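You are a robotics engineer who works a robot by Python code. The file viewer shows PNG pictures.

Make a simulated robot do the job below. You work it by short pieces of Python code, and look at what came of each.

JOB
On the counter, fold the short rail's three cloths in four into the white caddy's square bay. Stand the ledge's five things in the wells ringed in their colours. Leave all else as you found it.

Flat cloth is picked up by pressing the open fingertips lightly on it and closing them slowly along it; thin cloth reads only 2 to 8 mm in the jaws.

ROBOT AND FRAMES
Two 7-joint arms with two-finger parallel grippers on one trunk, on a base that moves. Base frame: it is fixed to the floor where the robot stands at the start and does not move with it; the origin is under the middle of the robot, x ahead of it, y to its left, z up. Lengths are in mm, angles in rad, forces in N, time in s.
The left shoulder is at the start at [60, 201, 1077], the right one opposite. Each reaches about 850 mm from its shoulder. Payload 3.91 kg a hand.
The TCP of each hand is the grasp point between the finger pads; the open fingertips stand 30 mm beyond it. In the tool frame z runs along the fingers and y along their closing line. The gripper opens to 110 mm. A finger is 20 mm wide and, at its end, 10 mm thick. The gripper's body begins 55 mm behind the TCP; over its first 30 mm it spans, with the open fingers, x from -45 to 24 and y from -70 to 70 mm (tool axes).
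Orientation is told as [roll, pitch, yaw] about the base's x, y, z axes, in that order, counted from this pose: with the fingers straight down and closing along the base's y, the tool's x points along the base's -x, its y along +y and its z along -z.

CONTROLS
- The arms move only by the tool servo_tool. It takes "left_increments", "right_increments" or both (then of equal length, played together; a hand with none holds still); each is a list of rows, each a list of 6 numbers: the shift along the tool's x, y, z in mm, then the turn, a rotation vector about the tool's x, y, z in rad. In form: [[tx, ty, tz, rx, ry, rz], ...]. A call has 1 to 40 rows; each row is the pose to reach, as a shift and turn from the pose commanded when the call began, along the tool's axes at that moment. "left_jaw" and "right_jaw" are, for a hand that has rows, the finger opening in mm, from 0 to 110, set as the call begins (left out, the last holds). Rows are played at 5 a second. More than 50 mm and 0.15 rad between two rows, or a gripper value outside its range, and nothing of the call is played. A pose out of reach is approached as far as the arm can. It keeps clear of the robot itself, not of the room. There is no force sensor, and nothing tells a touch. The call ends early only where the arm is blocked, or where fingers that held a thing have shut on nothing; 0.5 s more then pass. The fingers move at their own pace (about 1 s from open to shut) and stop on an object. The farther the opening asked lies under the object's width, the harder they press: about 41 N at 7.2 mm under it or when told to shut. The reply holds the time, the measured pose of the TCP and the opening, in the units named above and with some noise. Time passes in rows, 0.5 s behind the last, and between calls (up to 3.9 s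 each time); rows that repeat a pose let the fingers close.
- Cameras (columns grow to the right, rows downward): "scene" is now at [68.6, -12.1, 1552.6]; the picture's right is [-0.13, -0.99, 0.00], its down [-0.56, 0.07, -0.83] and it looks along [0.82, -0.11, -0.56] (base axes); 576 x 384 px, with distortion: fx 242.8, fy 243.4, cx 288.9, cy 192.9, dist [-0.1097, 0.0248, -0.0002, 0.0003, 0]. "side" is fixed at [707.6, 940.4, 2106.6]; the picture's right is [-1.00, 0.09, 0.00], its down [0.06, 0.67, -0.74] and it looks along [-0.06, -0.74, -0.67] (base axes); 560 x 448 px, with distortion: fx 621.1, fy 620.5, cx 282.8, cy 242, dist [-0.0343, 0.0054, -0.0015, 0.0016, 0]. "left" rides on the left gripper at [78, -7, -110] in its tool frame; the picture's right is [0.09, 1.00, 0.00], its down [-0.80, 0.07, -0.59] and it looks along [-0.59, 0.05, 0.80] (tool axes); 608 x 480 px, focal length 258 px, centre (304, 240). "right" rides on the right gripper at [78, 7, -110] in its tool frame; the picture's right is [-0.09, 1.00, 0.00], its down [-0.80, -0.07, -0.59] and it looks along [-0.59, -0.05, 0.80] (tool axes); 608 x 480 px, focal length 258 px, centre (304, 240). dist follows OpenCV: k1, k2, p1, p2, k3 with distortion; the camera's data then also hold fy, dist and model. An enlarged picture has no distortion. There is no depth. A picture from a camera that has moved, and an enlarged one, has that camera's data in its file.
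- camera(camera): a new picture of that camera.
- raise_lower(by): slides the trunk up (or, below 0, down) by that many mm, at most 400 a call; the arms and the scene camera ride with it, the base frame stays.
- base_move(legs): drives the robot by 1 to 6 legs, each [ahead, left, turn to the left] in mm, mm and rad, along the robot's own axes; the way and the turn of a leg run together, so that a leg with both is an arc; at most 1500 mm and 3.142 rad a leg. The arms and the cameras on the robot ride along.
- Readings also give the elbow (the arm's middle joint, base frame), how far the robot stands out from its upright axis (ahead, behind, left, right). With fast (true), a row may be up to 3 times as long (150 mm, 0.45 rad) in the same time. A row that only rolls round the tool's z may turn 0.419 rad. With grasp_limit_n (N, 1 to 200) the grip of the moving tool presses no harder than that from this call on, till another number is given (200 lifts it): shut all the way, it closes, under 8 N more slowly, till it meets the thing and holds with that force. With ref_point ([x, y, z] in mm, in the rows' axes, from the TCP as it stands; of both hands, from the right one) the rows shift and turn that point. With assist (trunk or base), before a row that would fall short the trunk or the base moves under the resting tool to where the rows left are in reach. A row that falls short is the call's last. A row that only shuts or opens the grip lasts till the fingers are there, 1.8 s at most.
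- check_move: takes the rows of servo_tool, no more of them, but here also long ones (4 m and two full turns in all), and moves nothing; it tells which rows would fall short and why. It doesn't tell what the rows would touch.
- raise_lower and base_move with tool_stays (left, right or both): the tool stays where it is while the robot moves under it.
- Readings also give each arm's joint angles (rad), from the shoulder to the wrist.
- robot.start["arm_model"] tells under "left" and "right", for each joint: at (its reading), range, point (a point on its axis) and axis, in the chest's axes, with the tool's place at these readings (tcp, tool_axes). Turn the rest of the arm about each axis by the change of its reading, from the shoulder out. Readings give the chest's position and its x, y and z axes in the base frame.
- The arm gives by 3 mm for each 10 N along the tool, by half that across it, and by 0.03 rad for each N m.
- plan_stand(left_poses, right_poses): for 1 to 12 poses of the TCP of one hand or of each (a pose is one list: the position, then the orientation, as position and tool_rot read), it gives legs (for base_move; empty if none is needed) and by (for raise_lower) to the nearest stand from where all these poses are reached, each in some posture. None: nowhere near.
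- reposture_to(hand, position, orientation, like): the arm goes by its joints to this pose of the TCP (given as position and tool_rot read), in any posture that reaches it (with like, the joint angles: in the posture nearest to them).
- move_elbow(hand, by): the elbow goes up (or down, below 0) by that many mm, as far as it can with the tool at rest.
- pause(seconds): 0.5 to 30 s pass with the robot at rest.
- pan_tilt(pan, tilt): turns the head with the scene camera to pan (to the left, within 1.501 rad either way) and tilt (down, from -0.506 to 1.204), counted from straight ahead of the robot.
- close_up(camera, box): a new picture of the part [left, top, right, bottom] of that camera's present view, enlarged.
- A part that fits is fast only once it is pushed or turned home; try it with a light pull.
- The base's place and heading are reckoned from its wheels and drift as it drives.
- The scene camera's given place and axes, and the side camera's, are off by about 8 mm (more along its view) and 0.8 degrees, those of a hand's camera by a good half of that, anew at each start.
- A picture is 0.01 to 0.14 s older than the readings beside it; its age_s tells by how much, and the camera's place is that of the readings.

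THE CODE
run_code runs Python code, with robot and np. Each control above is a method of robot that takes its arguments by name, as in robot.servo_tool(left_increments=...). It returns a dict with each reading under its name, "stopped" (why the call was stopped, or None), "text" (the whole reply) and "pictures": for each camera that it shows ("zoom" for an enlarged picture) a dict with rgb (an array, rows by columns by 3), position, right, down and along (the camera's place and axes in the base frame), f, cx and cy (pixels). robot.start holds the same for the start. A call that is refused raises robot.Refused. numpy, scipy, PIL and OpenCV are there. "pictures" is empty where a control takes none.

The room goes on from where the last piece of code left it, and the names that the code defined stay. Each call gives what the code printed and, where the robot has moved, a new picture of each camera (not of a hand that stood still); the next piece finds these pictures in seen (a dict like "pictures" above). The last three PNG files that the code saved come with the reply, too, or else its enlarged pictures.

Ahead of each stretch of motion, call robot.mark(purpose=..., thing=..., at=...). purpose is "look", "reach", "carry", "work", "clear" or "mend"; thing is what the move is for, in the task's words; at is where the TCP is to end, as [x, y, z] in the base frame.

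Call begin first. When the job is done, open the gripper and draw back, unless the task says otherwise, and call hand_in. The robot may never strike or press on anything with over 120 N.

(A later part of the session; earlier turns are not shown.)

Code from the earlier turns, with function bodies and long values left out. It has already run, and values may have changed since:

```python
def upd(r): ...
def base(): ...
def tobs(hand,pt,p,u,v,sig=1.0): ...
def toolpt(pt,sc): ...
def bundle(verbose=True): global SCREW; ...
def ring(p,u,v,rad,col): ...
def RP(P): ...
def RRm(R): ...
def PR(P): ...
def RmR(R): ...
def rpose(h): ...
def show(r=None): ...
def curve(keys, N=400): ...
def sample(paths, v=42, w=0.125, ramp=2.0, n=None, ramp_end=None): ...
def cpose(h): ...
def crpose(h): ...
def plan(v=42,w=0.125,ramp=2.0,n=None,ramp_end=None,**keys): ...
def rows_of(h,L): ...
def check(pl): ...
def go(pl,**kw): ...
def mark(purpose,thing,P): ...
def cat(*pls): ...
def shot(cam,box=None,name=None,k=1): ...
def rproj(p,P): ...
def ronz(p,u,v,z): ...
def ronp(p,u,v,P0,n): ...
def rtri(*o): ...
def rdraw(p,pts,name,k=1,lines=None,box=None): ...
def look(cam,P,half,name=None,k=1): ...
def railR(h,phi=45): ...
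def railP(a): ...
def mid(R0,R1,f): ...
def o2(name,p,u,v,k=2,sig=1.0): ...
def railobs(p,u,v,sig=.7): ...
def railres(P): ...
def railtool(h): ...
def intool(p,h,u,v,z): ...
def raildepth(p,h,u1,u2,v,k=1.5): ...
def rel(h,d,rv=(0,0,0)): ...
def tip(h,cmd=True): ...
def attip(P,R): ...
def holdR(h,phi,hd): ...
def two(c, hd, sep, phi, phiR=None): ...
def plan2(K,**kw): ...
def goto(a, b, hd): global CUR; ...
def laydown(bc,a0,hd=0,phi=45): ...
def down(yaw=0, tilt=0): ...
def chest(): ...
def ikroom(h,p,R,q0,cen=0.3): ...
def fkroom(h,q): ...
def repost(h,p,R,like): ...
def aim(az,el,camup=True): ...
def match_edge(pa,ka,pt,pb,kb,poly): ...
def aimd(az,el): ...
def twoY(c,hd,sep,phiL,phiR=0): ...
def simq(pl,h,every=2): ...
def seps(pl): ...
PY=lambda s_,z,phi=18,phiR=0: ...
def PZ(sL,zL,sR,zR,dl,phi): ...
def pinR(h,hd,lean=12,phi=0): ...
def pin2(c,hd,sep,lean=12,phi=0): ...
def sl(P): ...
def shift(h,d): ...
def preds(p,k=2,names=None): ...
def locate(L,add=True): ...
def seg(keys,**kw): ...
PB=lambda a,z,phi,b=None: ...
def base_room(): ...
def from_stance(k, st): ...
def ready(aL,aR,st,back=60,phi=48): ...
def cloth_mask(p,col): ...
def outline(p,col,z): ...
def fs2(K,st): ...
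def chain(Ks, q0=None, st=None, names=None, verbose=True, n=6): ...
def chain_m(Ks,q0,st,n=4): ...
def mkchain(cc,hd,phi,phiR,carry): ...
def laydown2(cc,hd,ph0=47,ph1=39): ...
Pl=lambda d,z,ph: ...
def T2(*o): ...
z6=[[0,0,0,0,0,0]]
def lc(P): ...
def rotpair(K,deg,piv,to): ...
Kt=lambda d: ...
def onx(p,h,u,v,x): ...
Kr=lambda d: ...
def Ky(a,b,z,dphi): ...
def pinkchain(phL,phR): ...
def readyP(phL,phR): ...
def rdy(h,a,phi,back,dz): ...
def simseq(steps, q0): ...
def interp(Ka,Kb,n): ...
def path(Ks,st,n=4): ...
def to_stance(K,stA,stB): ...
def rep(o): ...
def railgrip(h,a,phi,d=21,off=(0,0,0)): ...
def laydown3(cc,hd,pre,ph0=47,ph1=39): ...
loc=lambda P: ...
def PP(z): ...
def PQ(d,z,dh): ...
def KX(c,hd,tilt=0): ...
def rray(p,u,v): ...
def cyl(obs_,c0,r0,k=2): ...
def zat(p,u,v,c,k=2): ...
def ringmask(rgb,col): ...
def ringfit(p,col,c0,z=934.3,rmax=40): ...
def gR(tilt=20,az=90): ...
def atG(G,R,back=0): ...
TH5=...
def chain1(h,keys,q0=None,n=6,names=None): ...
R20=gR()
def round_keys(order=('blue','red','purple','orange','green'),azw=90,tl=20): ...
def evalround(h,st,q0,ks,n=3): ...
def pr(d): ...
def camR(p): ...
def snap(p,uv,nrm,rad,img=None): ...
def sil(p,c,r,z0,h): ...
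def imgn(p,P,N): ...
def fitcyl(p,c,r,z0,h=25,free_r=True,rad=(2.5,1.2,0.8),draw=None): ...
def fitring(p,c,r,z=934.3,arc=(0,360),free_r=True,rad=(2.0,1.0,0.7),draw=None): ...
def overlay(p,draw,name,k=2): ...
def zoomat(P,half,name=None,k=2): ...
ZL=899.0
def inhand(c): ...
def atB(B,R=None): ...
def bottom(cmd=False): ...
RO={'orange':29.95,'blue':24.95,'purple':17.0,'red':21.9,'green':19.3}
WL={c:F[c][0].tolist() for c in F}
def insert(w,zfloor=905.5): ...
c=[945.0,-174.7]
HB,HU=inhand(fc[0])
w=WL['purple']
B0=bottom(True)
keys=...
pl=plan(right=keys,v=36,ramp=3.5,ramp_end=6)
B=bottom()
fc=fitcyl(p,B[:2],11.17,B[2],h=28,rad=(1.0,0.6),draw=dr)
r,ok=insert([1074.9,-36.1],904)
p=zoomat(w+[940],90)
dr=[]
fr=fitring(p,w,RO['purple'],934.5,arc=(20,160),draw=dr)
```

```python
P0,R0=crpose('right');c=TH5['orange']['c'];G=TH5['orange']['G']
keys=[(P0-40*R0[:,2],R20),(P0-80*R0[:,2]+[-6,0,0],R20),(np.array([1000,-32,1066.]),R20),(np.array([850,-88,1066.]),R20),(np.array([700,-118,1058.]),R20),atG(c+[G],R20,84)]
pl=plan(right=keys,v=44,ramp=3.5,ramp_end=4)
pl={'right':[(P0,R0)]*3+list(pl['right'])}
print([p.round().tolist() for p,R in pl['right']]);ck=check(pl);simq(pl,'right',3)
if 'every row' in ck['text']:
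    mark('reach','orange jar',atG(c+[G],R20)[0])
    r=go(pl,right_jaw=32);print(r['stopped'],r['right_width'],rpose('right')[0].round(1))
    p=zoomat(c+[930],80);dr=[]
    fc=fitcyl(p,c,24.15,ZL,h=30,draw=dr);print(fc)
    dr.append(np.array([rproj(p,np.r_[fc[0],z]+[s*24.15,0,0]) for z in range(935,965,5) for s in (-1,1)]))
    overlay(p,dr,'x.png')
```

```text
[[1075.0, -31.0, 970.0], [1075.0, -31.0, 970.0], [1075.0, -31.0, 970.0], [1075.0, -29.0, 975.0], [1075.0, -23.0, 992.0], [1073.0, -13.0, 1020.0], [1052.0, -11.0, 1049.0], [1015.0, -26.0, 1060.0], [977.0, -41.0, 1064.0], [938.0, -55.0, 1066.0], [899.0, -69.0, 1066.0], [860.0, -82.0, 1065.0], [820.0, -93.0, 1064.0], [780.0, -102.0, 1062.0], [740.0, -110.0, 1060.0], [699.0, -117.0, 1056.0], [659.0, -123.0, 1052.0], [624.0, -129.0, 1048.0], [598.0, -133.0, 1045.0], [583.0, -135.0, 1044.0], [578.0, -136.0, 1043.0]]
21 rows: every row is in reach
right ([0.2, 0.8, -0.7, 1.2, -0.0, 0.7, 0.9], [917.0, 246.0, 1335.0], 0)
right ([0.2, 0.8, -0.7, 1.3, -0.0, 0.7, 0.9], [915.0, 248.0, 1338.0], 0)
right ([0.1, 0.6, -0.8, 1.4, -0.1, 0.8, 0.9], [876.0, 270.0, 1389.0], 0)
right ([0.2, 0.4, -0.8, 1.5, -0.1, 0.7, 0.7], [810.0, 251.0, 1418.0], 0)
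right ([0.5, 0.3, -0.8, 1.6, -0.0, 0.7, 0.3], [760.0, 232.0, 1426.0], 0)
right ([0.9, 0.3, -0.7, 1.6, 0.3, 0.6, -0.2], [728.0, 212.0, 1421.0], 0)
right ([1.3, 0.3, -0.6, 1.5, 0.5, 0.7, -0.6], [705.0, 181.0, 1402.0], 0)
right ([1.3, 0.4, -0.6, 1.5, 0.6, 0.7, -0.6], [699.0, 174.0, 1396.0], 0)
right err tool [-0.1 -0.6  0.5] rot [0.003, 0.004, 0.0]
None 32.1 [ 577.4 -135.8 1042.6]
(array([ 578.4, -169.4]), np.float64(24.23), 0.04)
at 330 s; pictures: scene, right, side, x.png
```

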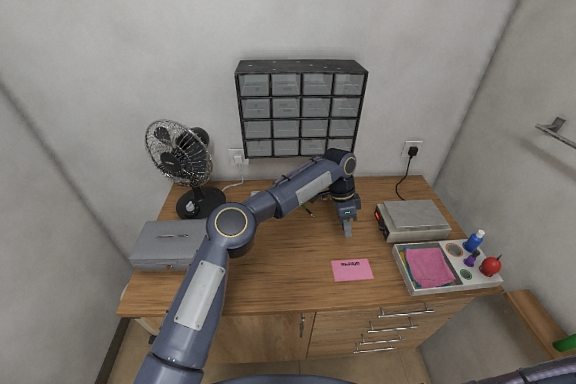

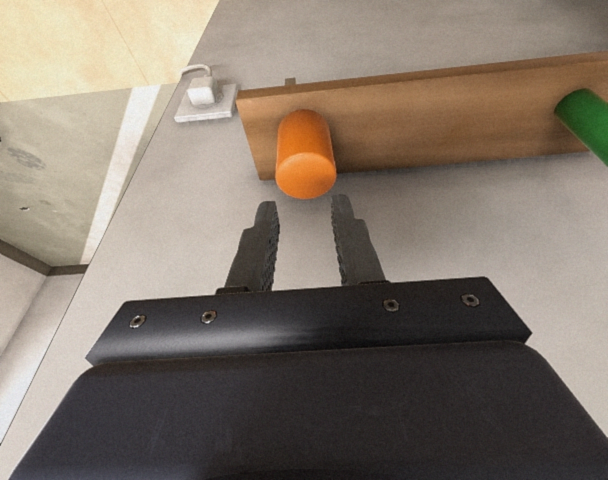

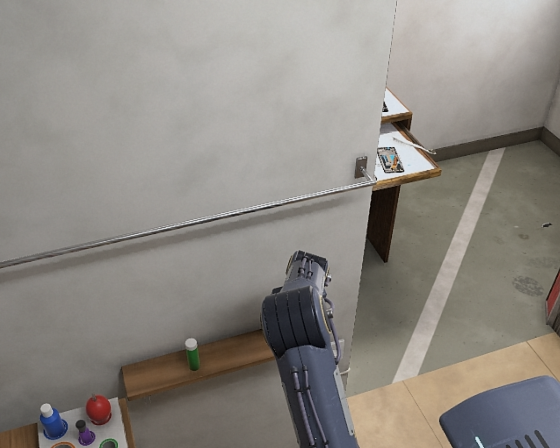

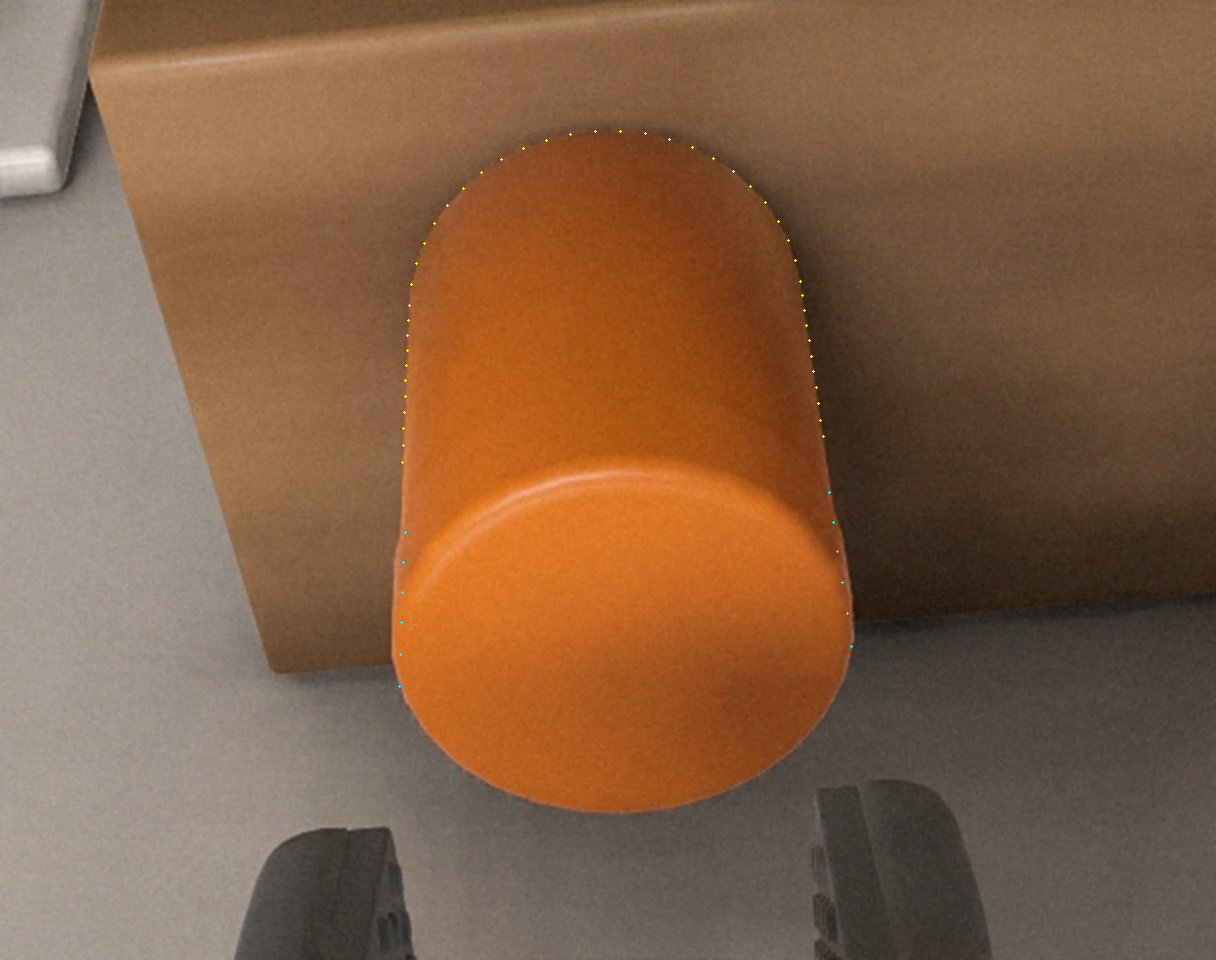

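```python
c=[578.4,-169.4];cc=[578.9,-169.0]
pl=plan(right=[atG(cc+[G],R20,45),atG(cc+[G],R20)],v=18,ramp=3.5,ramp_end=2.5)
print([round(p[2]) for p,R in pl['right']])
r=go(pl,right_jaw=68);print(r['stopped'],r['right_width'],rpose('right')[0].round(1))
p=zoomat(c+[930],100);dr=[]
fc=fitcyl(p,c,24.2,ZL,h=25,draw=dr);print(fc);overlay(p,dr,'x.png')
```

```text
[1041, 1034, 1023, 1007, 992, 977, 967, 964]
right err tool [-0.3  0.  -0. ] rot [0.005, -0.004, 0.0]
None 68.1 [ 578.9 -164.1  964.2]
(array([ 578.5, -169.7]), np.float64(24.34), 0.03)
at 332 s; pictures: scene, right, side, x.png
```

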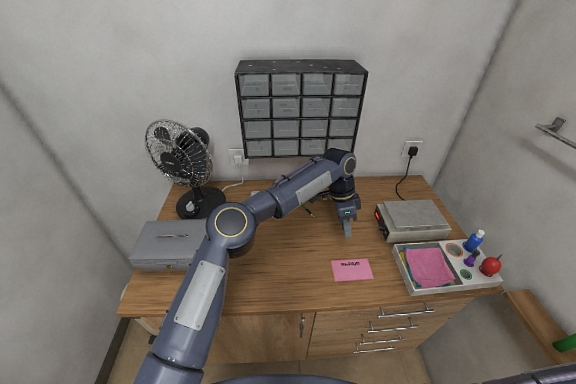

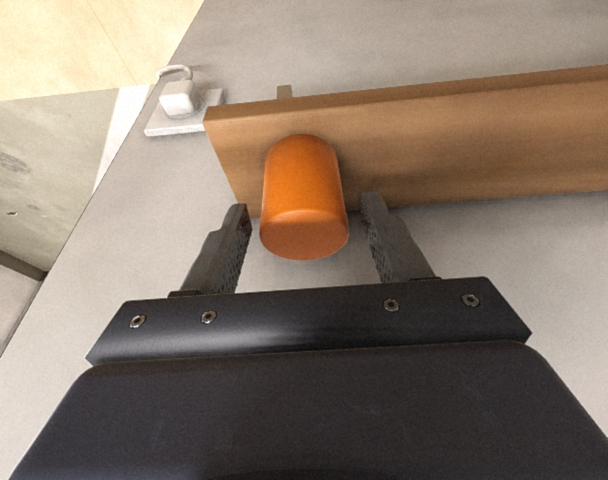

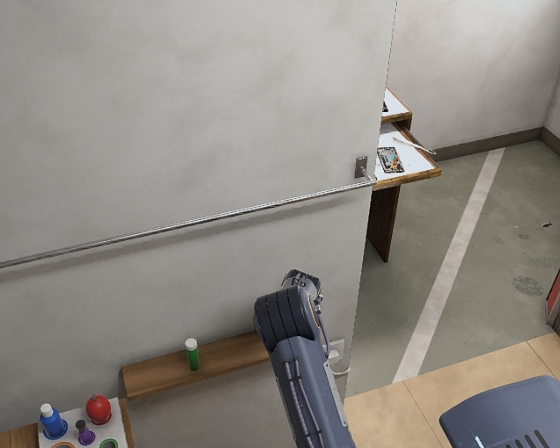

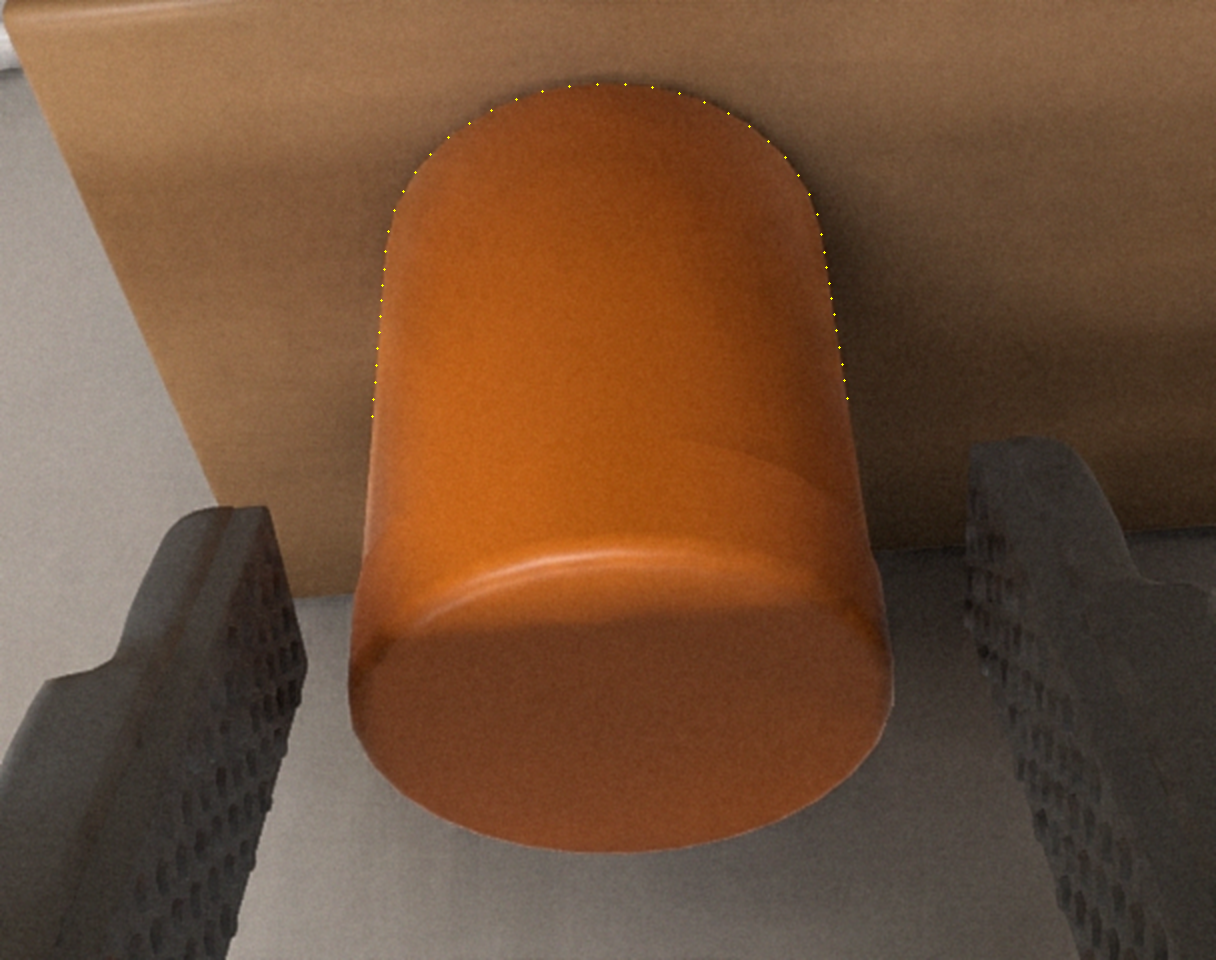

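```python
r=upd(robot.servo_tool(right_increments=z6,right_jaw=0,grasp_limit_n=14));print(r['right_width'])
p=zoomat(c+[930],100);dr=[]
fc=fitcyl(p,c,24.2,ZL,h=25,draw=dr);print(fc);overlay(p,dr,'x.png')
HB,HU=inhand(fc[0]);print(HB.round(2),HU.round(3),bottom(True).round(1))
w=WL['orange'];B0=bottom(True);R78=gR(20,78)
keys=[atB(B0+[2,12,26]),atB([615,-120,952]),atB([720,-102,964]),atB([820,-84,968],gR(20,88)),atB([920,-42,970],gR(20,85)),atB([1010,4,970],gR(20,82)),atB([1080,20,968],gR(20,79)),atB([1119,2,956],R78),atB([w[0],w[1],938.5],R78)]
pl=plan(right=keys,v=42,ramp=3.5,ramp_end=6)
Bs=np.array([(p+R@HB) for p,R in pl['right']]);print(Bs.round().tolist())
for n,cc,rr in [('green',[814.5,-166],13.2),('red',[1039.5,-79],25.4),('purple',[1074.8,-36.1],11.2),('blue',WL['blue'],19)]:
    print(n,(np.linalg.norm(Bs[:,:2]-cc,axis=1)-rr-25).min().round(1))
ck=check(pl);simq(pl,'right',3)
```

```text
48.0
(array([ 578.6, -169.6]), np.float64(24.37), 0.04)
[17.4  0.1 63.4] [-0.3 -0.  -0.9] [ 579.  -169.2  898.6]
[[580.0, -167.0, 904.0], [584.0, -158.0, 919.0], [597.0, -139.0, 938.0], [629.0, -120.0, 952.0], [669.0, -111.0, 958.0], [710.0, -104.0, 962.0], [752.0, -96.0, 965.0], [792.0, -88.0, 967.0], [833.0, -77.0, 968.0], [872.0, -62.0, 969.0], [910.0, -46.0, 970.0], [947.0, -28.0, 970.0], [985.0, -9.0, 970.0], [1024.0, 6.0, 970.0], [1061.0, 15.0, 968.0], [1091.0, 14.0, 964.0], [1112.0, 4.0, 956.0], [1123.0, -6.0, 947.0], [1128.0, -12.0, 941.0], [1130.0, -14.0, 938.0]]
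green 42.5
red 36.1
purple 16.4
blue 21.1
20 rows: every row is in reach
right ([1.4, 0.5, -0.5, 1.4, 0.7, 0.6, -0.7], [694.0, 129.0, 1351.0], 0)
right ([1.2, 0.3, -0.6, 1.6, 0.5, 0.6, -0.5], [712.0, 185.0, 1404.0], 0)
right ([0.7, 0.3, -0.8, 1.7, 0.2, 0.5, 0.1], [747.0, 219.0, 1422.0], 0)
right ([0.3, 0.4, -0.9, 1.7, -0.0, 0.6, 0.5], [801.0, 246.0, 1420.0], 0)
right ([-0.0, 0.6, -1.0, 1.6, -0.0, 0.7, 0.9], [862.0, 286.0, 1405.0], 0)
right ([-0.0, 0.8, -0.9, 1.2, 0.1, 0.9, 1.1], [924.0, 302.0, 1358.0], 0)
right ([0.1, 1.0, -0.9, 1.0, 0.1, 1.0, 1.1], [949.0, 278.0, 1312.0], 0)
right ([0.1, 1.0, -0.9, 1.0, 0.1, 1.0, 1.1], [950.0, 276.0, 1309.0], 0)
at 334 s; pictures: scene, right, side, x.png
```

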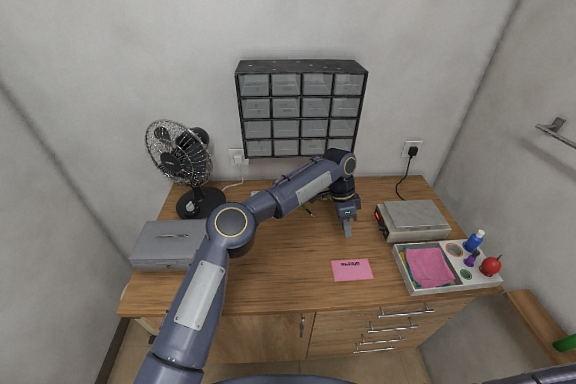

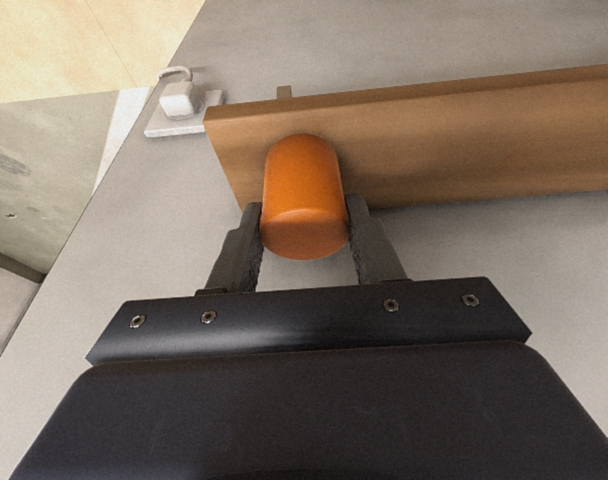

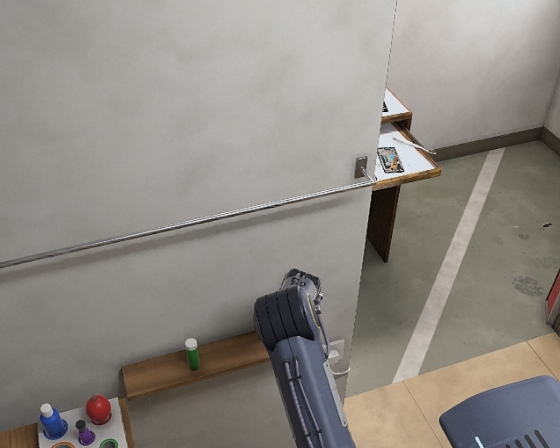

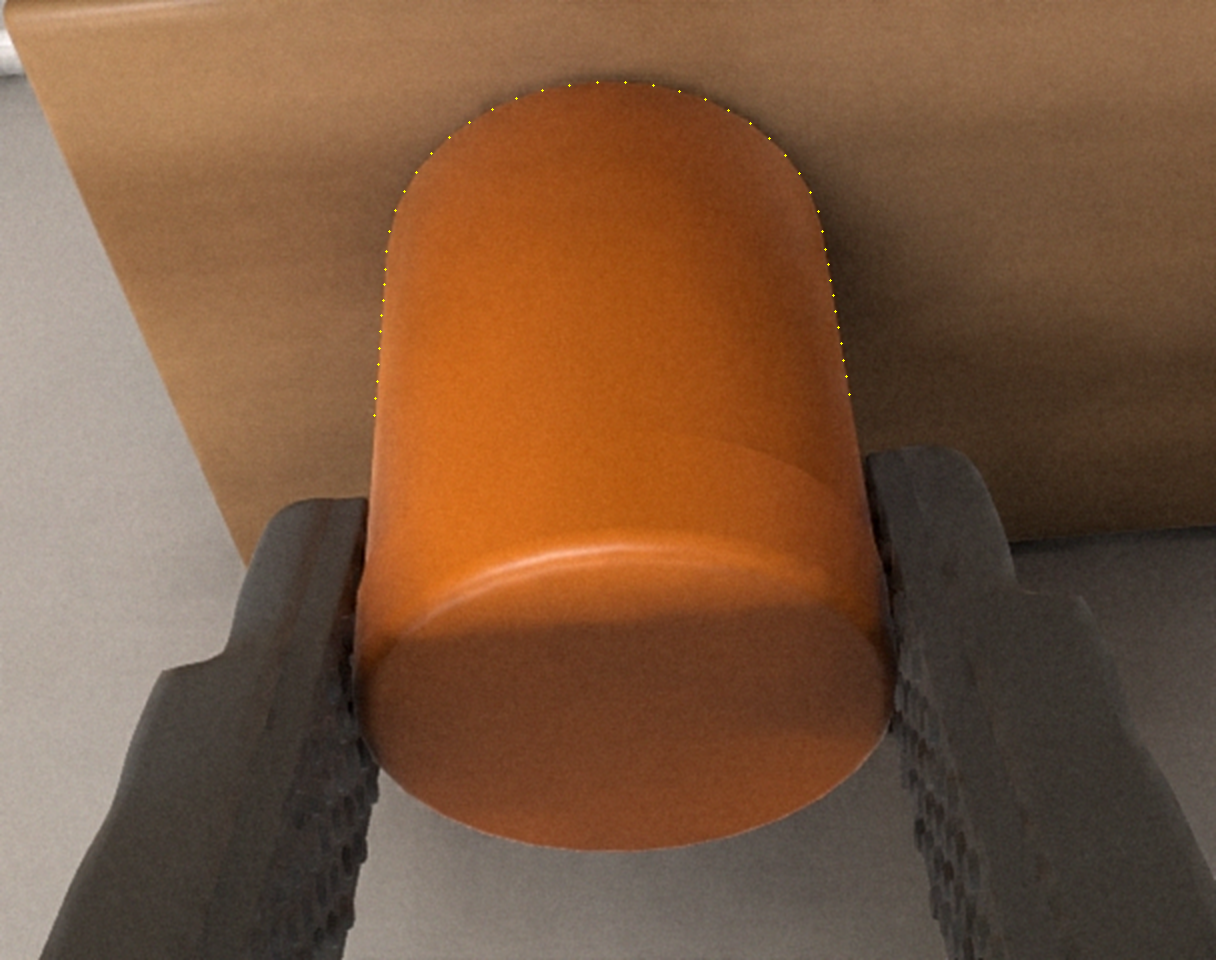

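```python
mark('carry','orange jar',atB(w+[904],R78)[0])
r=go(pl);print(r['stopped'],r['right_width'],bottom().round(1))
p=zoomat(w+[940],85);dr=[]
fr=fitring(p,w,RO['orange'],934.5,arc=(-35,190),draw=dr);print('ring',fr)
B=bottom();fc=fitcyl(p,B[:2],24.3,B[2],h=25,rad=(1.0,0.6),draw=dr);print('cyl',fc,B.round(2))
overlay(p,dr,'x.png')
```

```text
right err tool [-0.4  0.6 -0.4] rot [0.003, 0.002, 0.002]
None 48.0 [1130.2  -14.6  939. ]
ring (array([1129.7,  -14.4]), np.float64(30.08), 0.05)
cyl (array([1130.1,  -14.6]), np.float64(24.36), 0.06) [1130.2  -14.6  939. ]
at 339 s; pictures: scene, right, side, x.png
```

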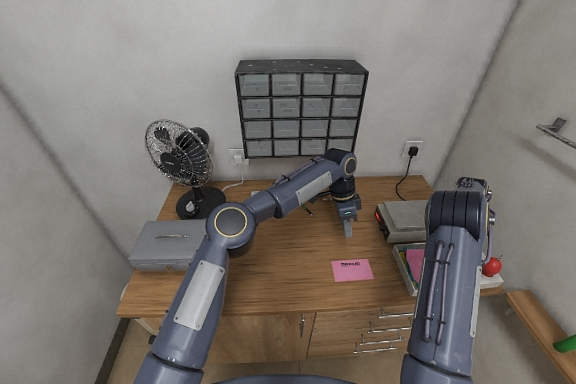

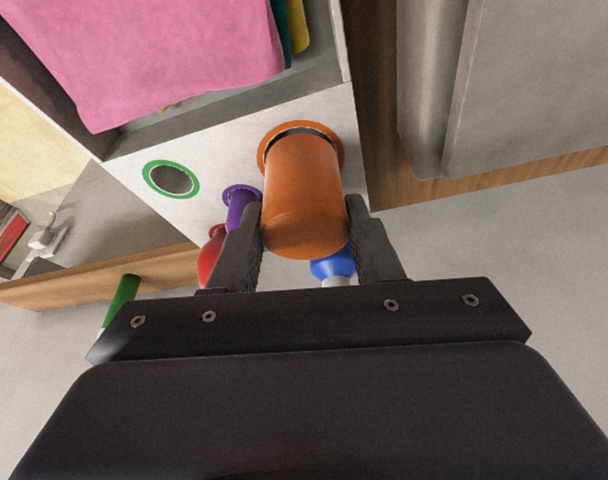

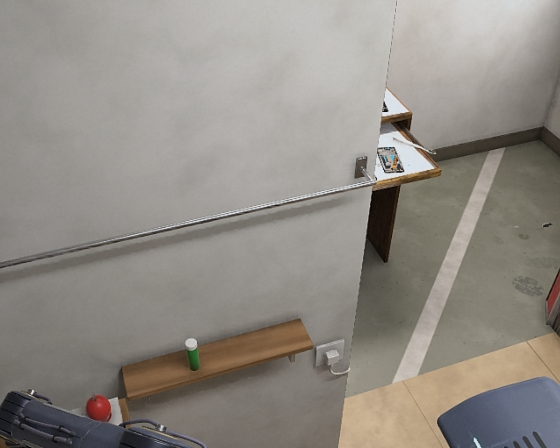

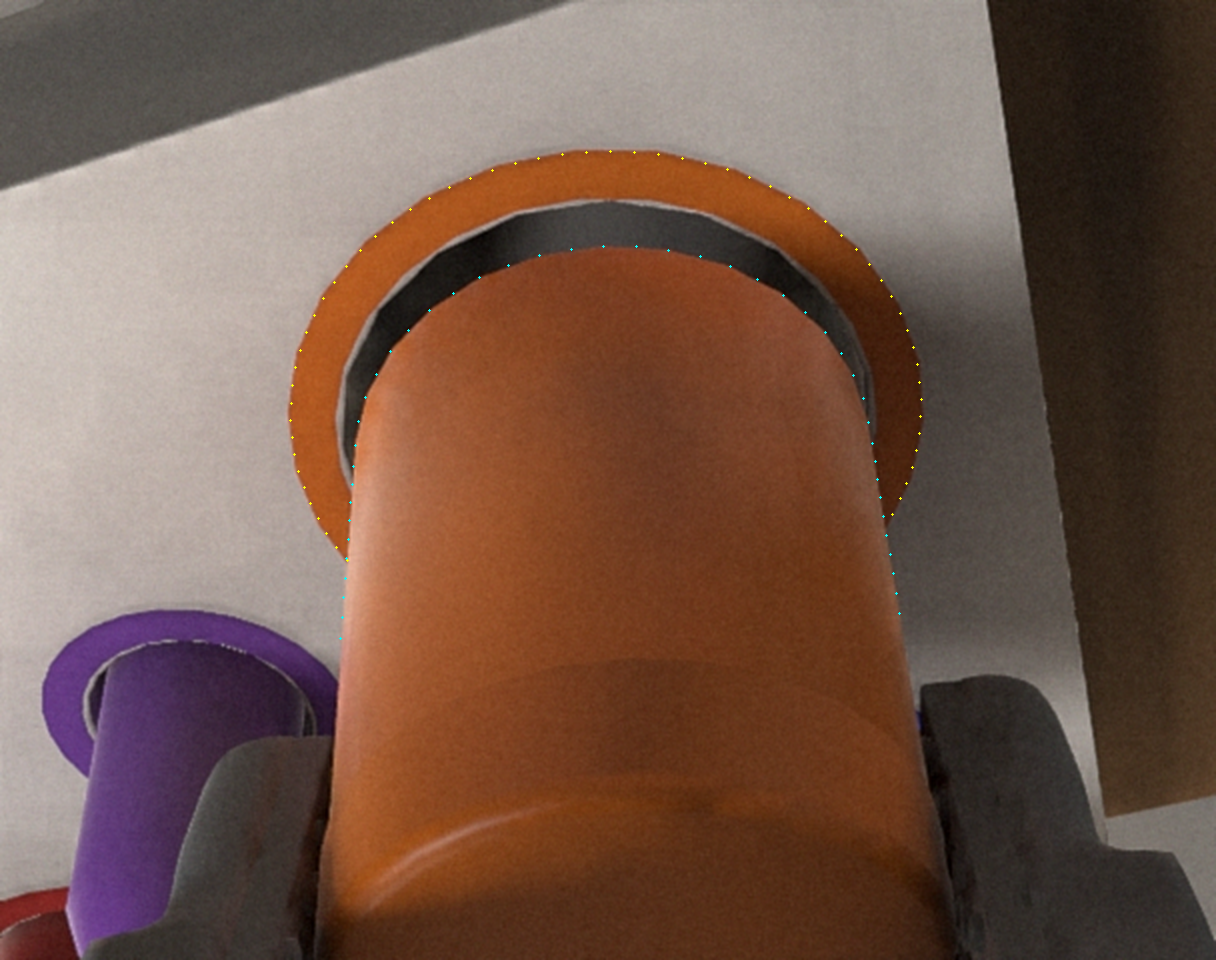

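```python
r,ok=insert([1129.8,-14.1],904);print(ok,r['stopped'],r['right_width'])
p=zoomat(w+[940],100);dr=[]
fr=fitring(p,w,RO['orange'],934.5,arc=(10,150),draw=dr);print('ring',fr)
overlay(p,dr,'x.png')
```

```text
right err tool [-1.2  0.2  0.2] rot [0.004, 0.002, 0.002]
stage 1 [1129.2  -14.9  927.7]
right err tool [-1.   0.1 -0.1] rot [0.004, 0.002, 0.002]
stage 2 [1129.   -14.6  903.9]
True None 48.0
ring (array([1129.6,  -14.3]), np.float64(30.11), 0.05)
at 342 s; pictures: scene, right, side, x.png
```

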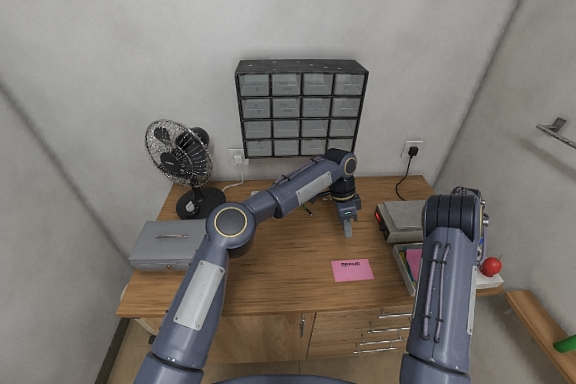

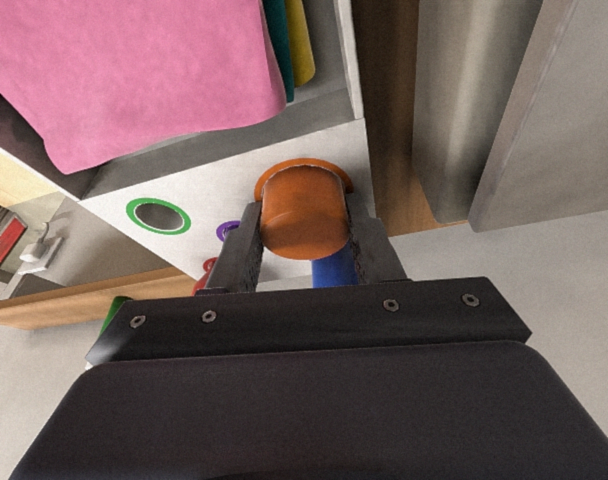

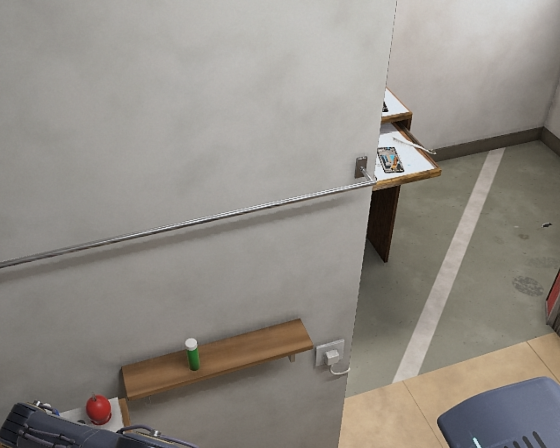

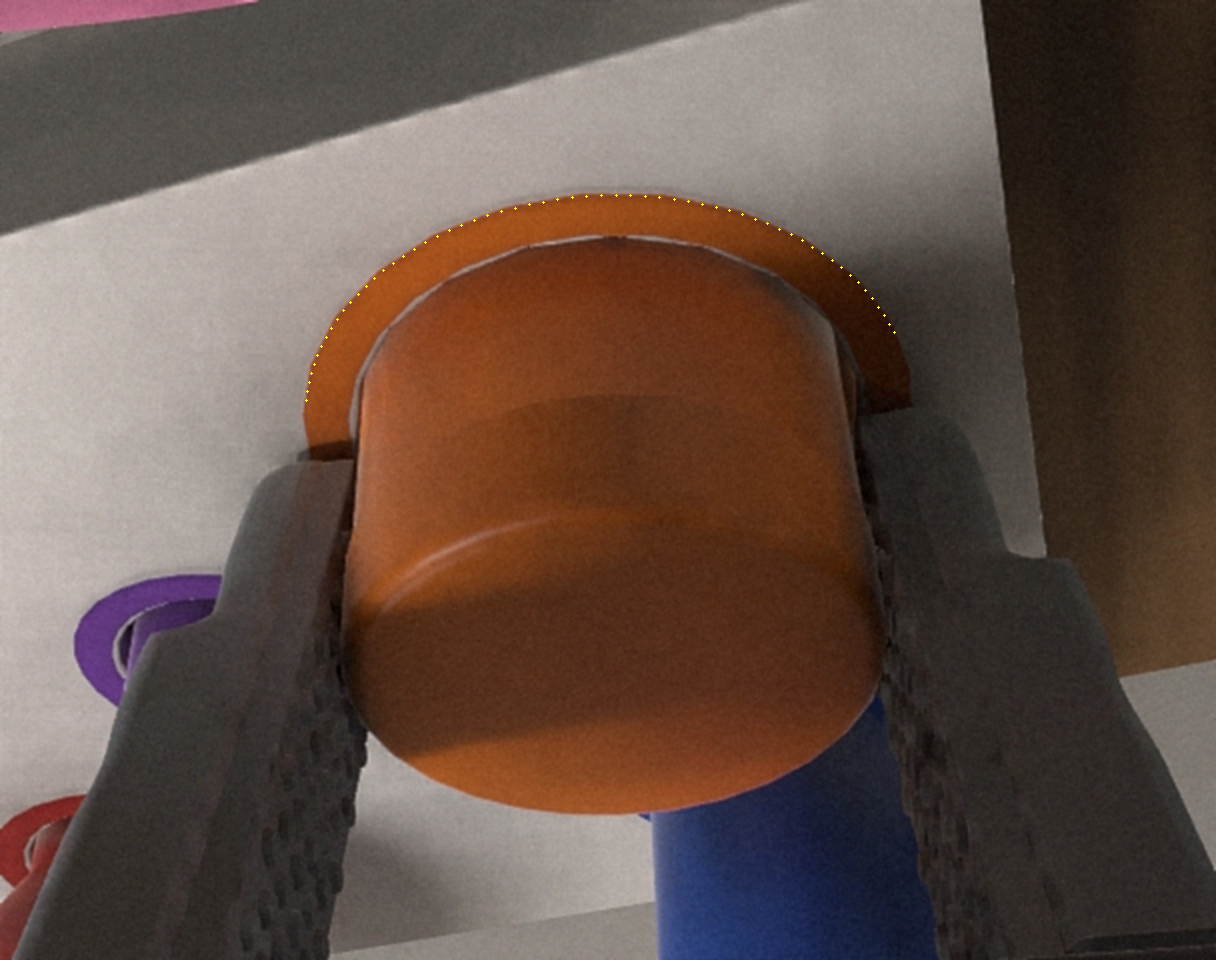

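```python
P0,R0=crpose('right');c=TH5['green']['c'];G=TH5['green']['G']
keys=[(P0-35*R0[:,2],R78),(P0-75*R0[:,2]+[-10,0,0],R78),(np.array([1060,2,1062.]),gR(20,81)),(np.array([970,-38,1068.]),gR(20,85)),(np.array([880,-92,1064.]),gR(20,89)),atG(c+[G],R20,84)]
pl=plan(right=keys,v=42,ramp=3.5,ramp_end=4)
pl={'right':[(P0,R0)]*3+list(pl['right'])}
print([p.round().tolist() for p,R in pl['right']]);ck=check(pl);simq(pl,'right',3)
if 'every row' in ck['text']:
    mark('reach','green tube',atG(c+[G],R20)[0])
    r=go(pl,right_jaw=58);print(r['stopped'],r['right_width'],rpose('right')[0].round(1))
    p=zoomat(c+[940],75);dr=[]
    fc=fitcyl(p,c,13.15,ZL,h=40,draw=dr);print(fc)
    dr.append(np.array([rproj(p,np.r_[fc[0],z]+[s*13.15,0,0]) for z in range(940,995,5) for s in (-1,1)]))
    overlay(p,dr,'x.png')
```

```text
[[1130.0, -9.0, 969.0], [1130.0, -9.0, 969.0], [1130.0, -9.0, 969.0], [1131.0, -7.0, 974.0], [1131.0, -1.0, 991.0], [1130.0, 9.0, 1019.0], [1104.0, 12.0, 1046.0], [1066.0, 2.0, 1058.0], [1028.0, -12.0, 1064.0], [991.0, -29.0, 1066.0], [955.0, -48.0, 1067.0], [919.0, -69.0, 1066.0], [884.0, -90.0, 1062.0], [853.0, -108.0, 1058.0], [832.0, -122.0, 1054.0], [819.0, -129.0, 1052.0], [814.0, -132.0, 1051.0]]
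17 rows: every row is in reach
right ([0.1, 1.0, -0.9, 1.0, 0.2, 0.9, 1.1], [962.0, 276.0, 1292.0], 0)
right ([0.1, 1.0, -0.9, 1.0, 0.2, 1.0, 1.1], [961.0, 278.0, 1296.0], 0)
right ([-0.0, 0.8, -1.0, 1.2, 0.1, 1.0, 1.1], [929.0, 300.0, 1353.0], 0)
right ([0.0, 0.6, -1.0, 1.4, 0.0, 0.8, 0.8], [860.0, 279.0, 1405.0], 0)
right ([0.3, 0.4, -0.9, 1.5, 0.1, 0.7, 0.4], [808.0, 238.0, 1413.0], 0)
right ([0.6, 0.4, -0.8, 1.5, 0.2, 0.7, 0.2], [787.0, 208.0, 1403.0], 0)
right ([0.6, 0.4, -0.8, 1.5, 0.2, 0.7, 0.1], [786.0, 205.0, 1402.0], 0)
right err tool [-1.  -1.  -0.4] rot [-0.001, 0.0, 0.003]
None 57.9 [ 813.5 -132.9 1051.7]
(array([ 814.7, -166.2]), np.float64(13.16), 0.03)
at 346 s; pictures: scene, right, side, x.png
```

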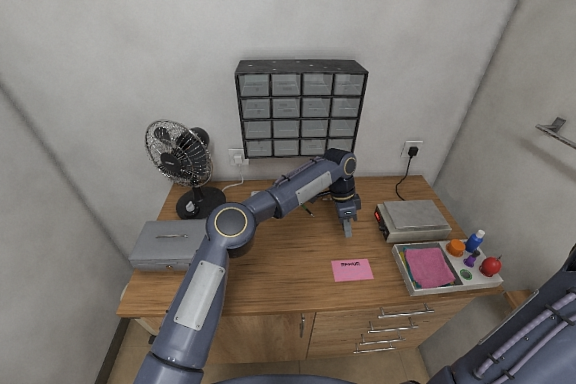

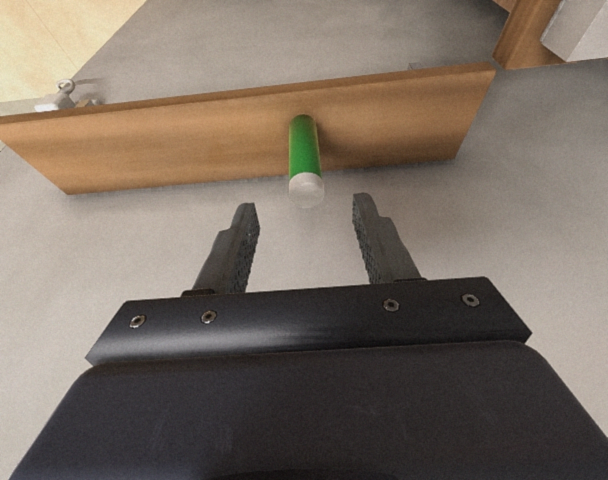

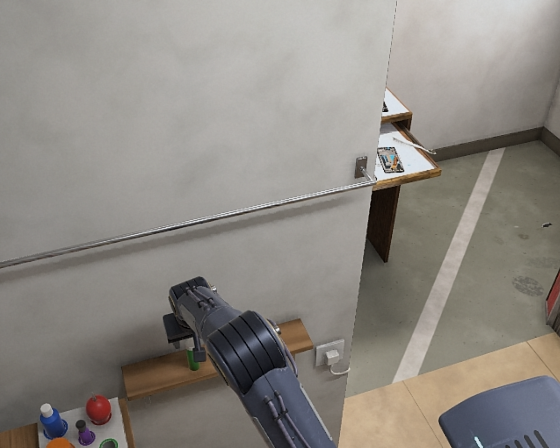

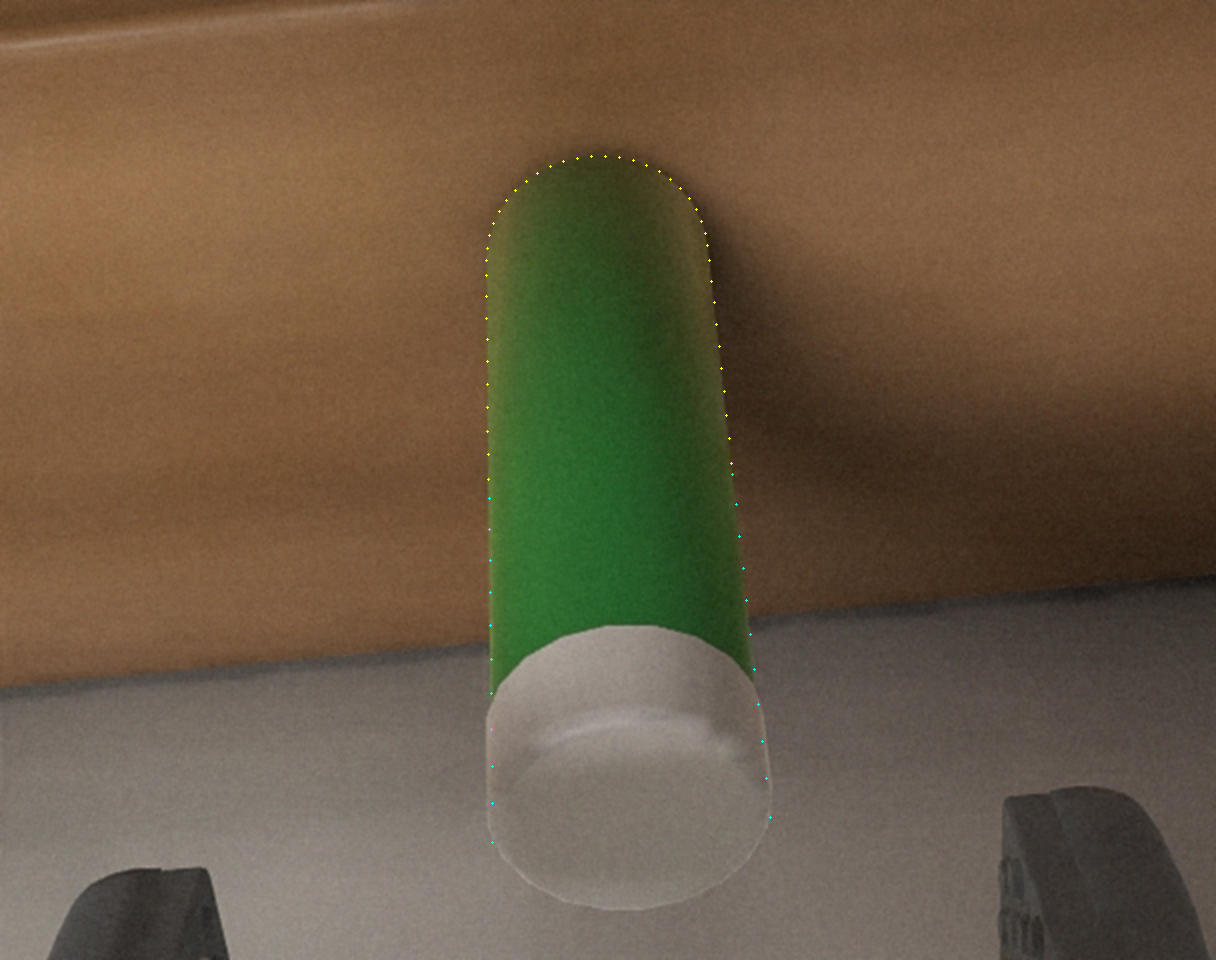

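```python
c=[814.7,-166.2];cc=[815.3,-165.8];G=955
pl=plan(right=[atG(cc+[G],R20,45),atG(cc+[G],R20)],v=24,ramp=2,ramp_end=3)
r=go(pl,right_jaw=40);print(r['stopped'],r['right_width'],rpose('right')[0].round(1))
p=zoomat(c+[930],80);dr=[]
fc=fitcyl(p,c,13.15,ZL,h=30,draw=dr);print(fc);overlay(p,dr,'x.png')
```

```text
right err tool [-0.4 -0.2 -0.1] rot [0.002, 0.002, 0.004]
None 39.9 [ 815.1 -161.   969.3]
(array([ 814.6, -166.3]), np.float64(13.19), 0.03)
at 348 s; pictures: scene, right, side, x.png
```

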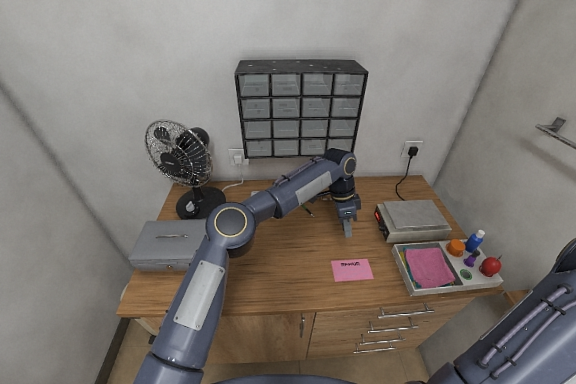

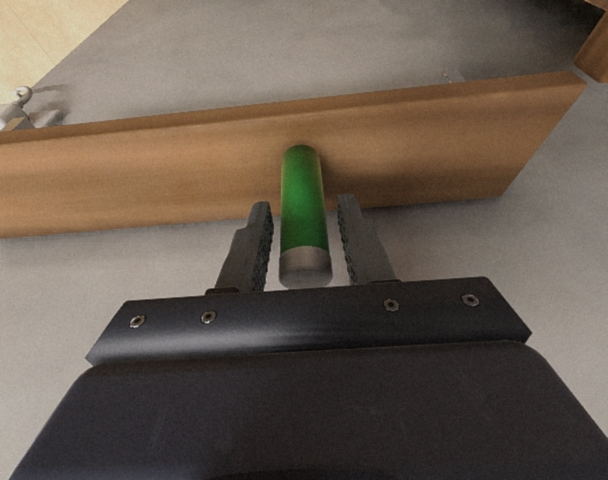

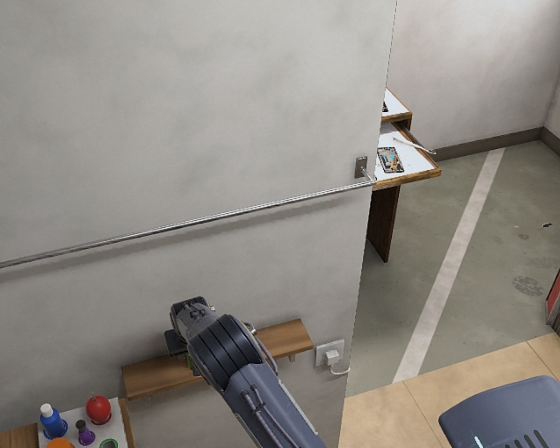

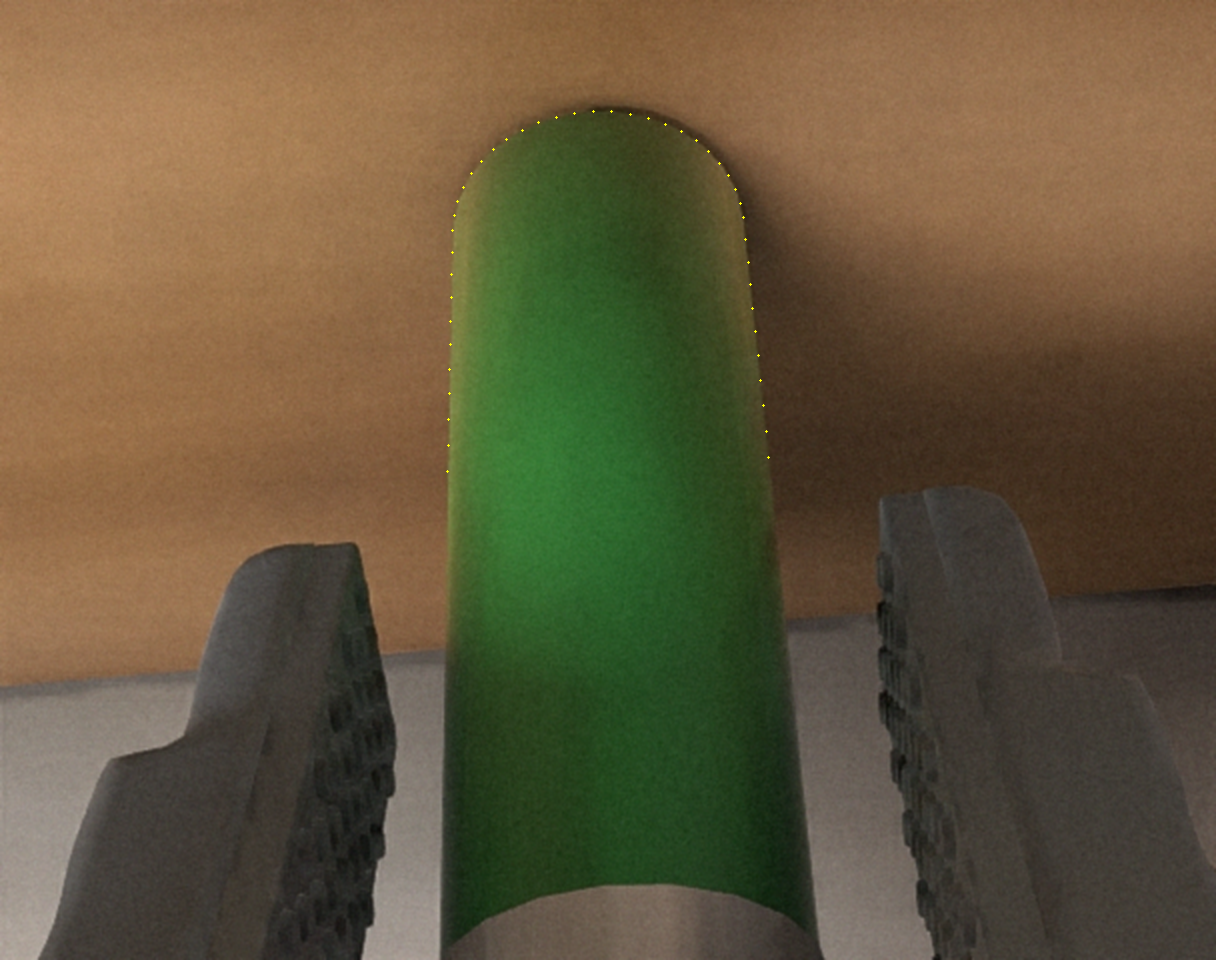

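```python
r=upd(robot.servo_tool(right_increments=z6,right_jaw=0,grasp_limit_n=12));print(r['right_width'])
p=zoomat(c+[930],80);dr=[]
fc=fitcyl(p,c,13.15,ZL,h=30,draw=dr);print(fc);overlay(p,dr,'x.png')
HB,HU=inhand(fc[0]);print(HB.round(2),HU.round(3),bottom(True).round(1))
w=WL['green'];B0=bottom(True)
keys=[atB(B0+[3,12,26]),atB([855,-115,952]),atB([930,-55,962]),atB([w[0]-30,w[1]-8,958]),atB([w[0],w[1],938.5])]
pl=plan(right=keys,v=40,ramp=3.5,ramp_end=6)
Bs=np.array([(p+R@HB) for p,R in pl['right']]);print(Bs.round().tolist())
for n,cc,rr in [('red',[1039.5,-79],25.4),('purple',[1074.8,-36.1],11.2)]:
    print(n,(np.linalg.norm(Bs[:,:2]-cc,axis=1)-rr-13.6).min().round(1))
ck=check(pl);simq(pl,'right',3)
```

```text
25.8
(array([ 814.9, -166.5]), np.float64(13.24), 0.02)
[18.9 -0.1 68.3] [-0.3 -0.  -0.9] [ 815.2 -166.3  898.4]
[[816.0, -164.0, 903.0], [820.0, -156.0, 916.0], [831.0, -140.0, 934.0], [854.0, -117.0, 948.0], [882.0, -94.0, 955.0], [910.0, -71.0, 959.0], [940.0, -50.0, 961.0], [969.0, -31.0, 960.0], [993.0, -18.0, 956.0], [1012.0, -9.0, 951.0], [1025.0, -4.0, 945.0], [1033.0, -2.0, 940.0], [1035.0, -1.0, 938.0]]
red 36.0
purple 28.0
13 rows: every row is in reach
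right ([0.8, 0.6, -0.7, 1.4, 0.3, 0.6, 0.1], [806.0, 161.0, 1354.0], 0)
right ([0.5, 0.5, -0.8, 1.5, 0.2, 0.6, 0.2], [812.0, 209.0, 1392.0], 0)
right ([0.1, 0.5, -1.0, 1.6, 0.1, 0.6, 0.6], [844.0, 260.0, 1406.0], 0)
right ([-0.0, 0.7, -1.0, 1.5, 0.1, 0.7, 0.7], [882.0, 288.0, 1392.0], 0)
right ([-0.0, 0.7, -1.0, 1.5, 0.1, 0.7, 0.8], [899.0, 292.0, 1379.0], 0)
at 349 s; pictures: scene, right, side, x.png
```

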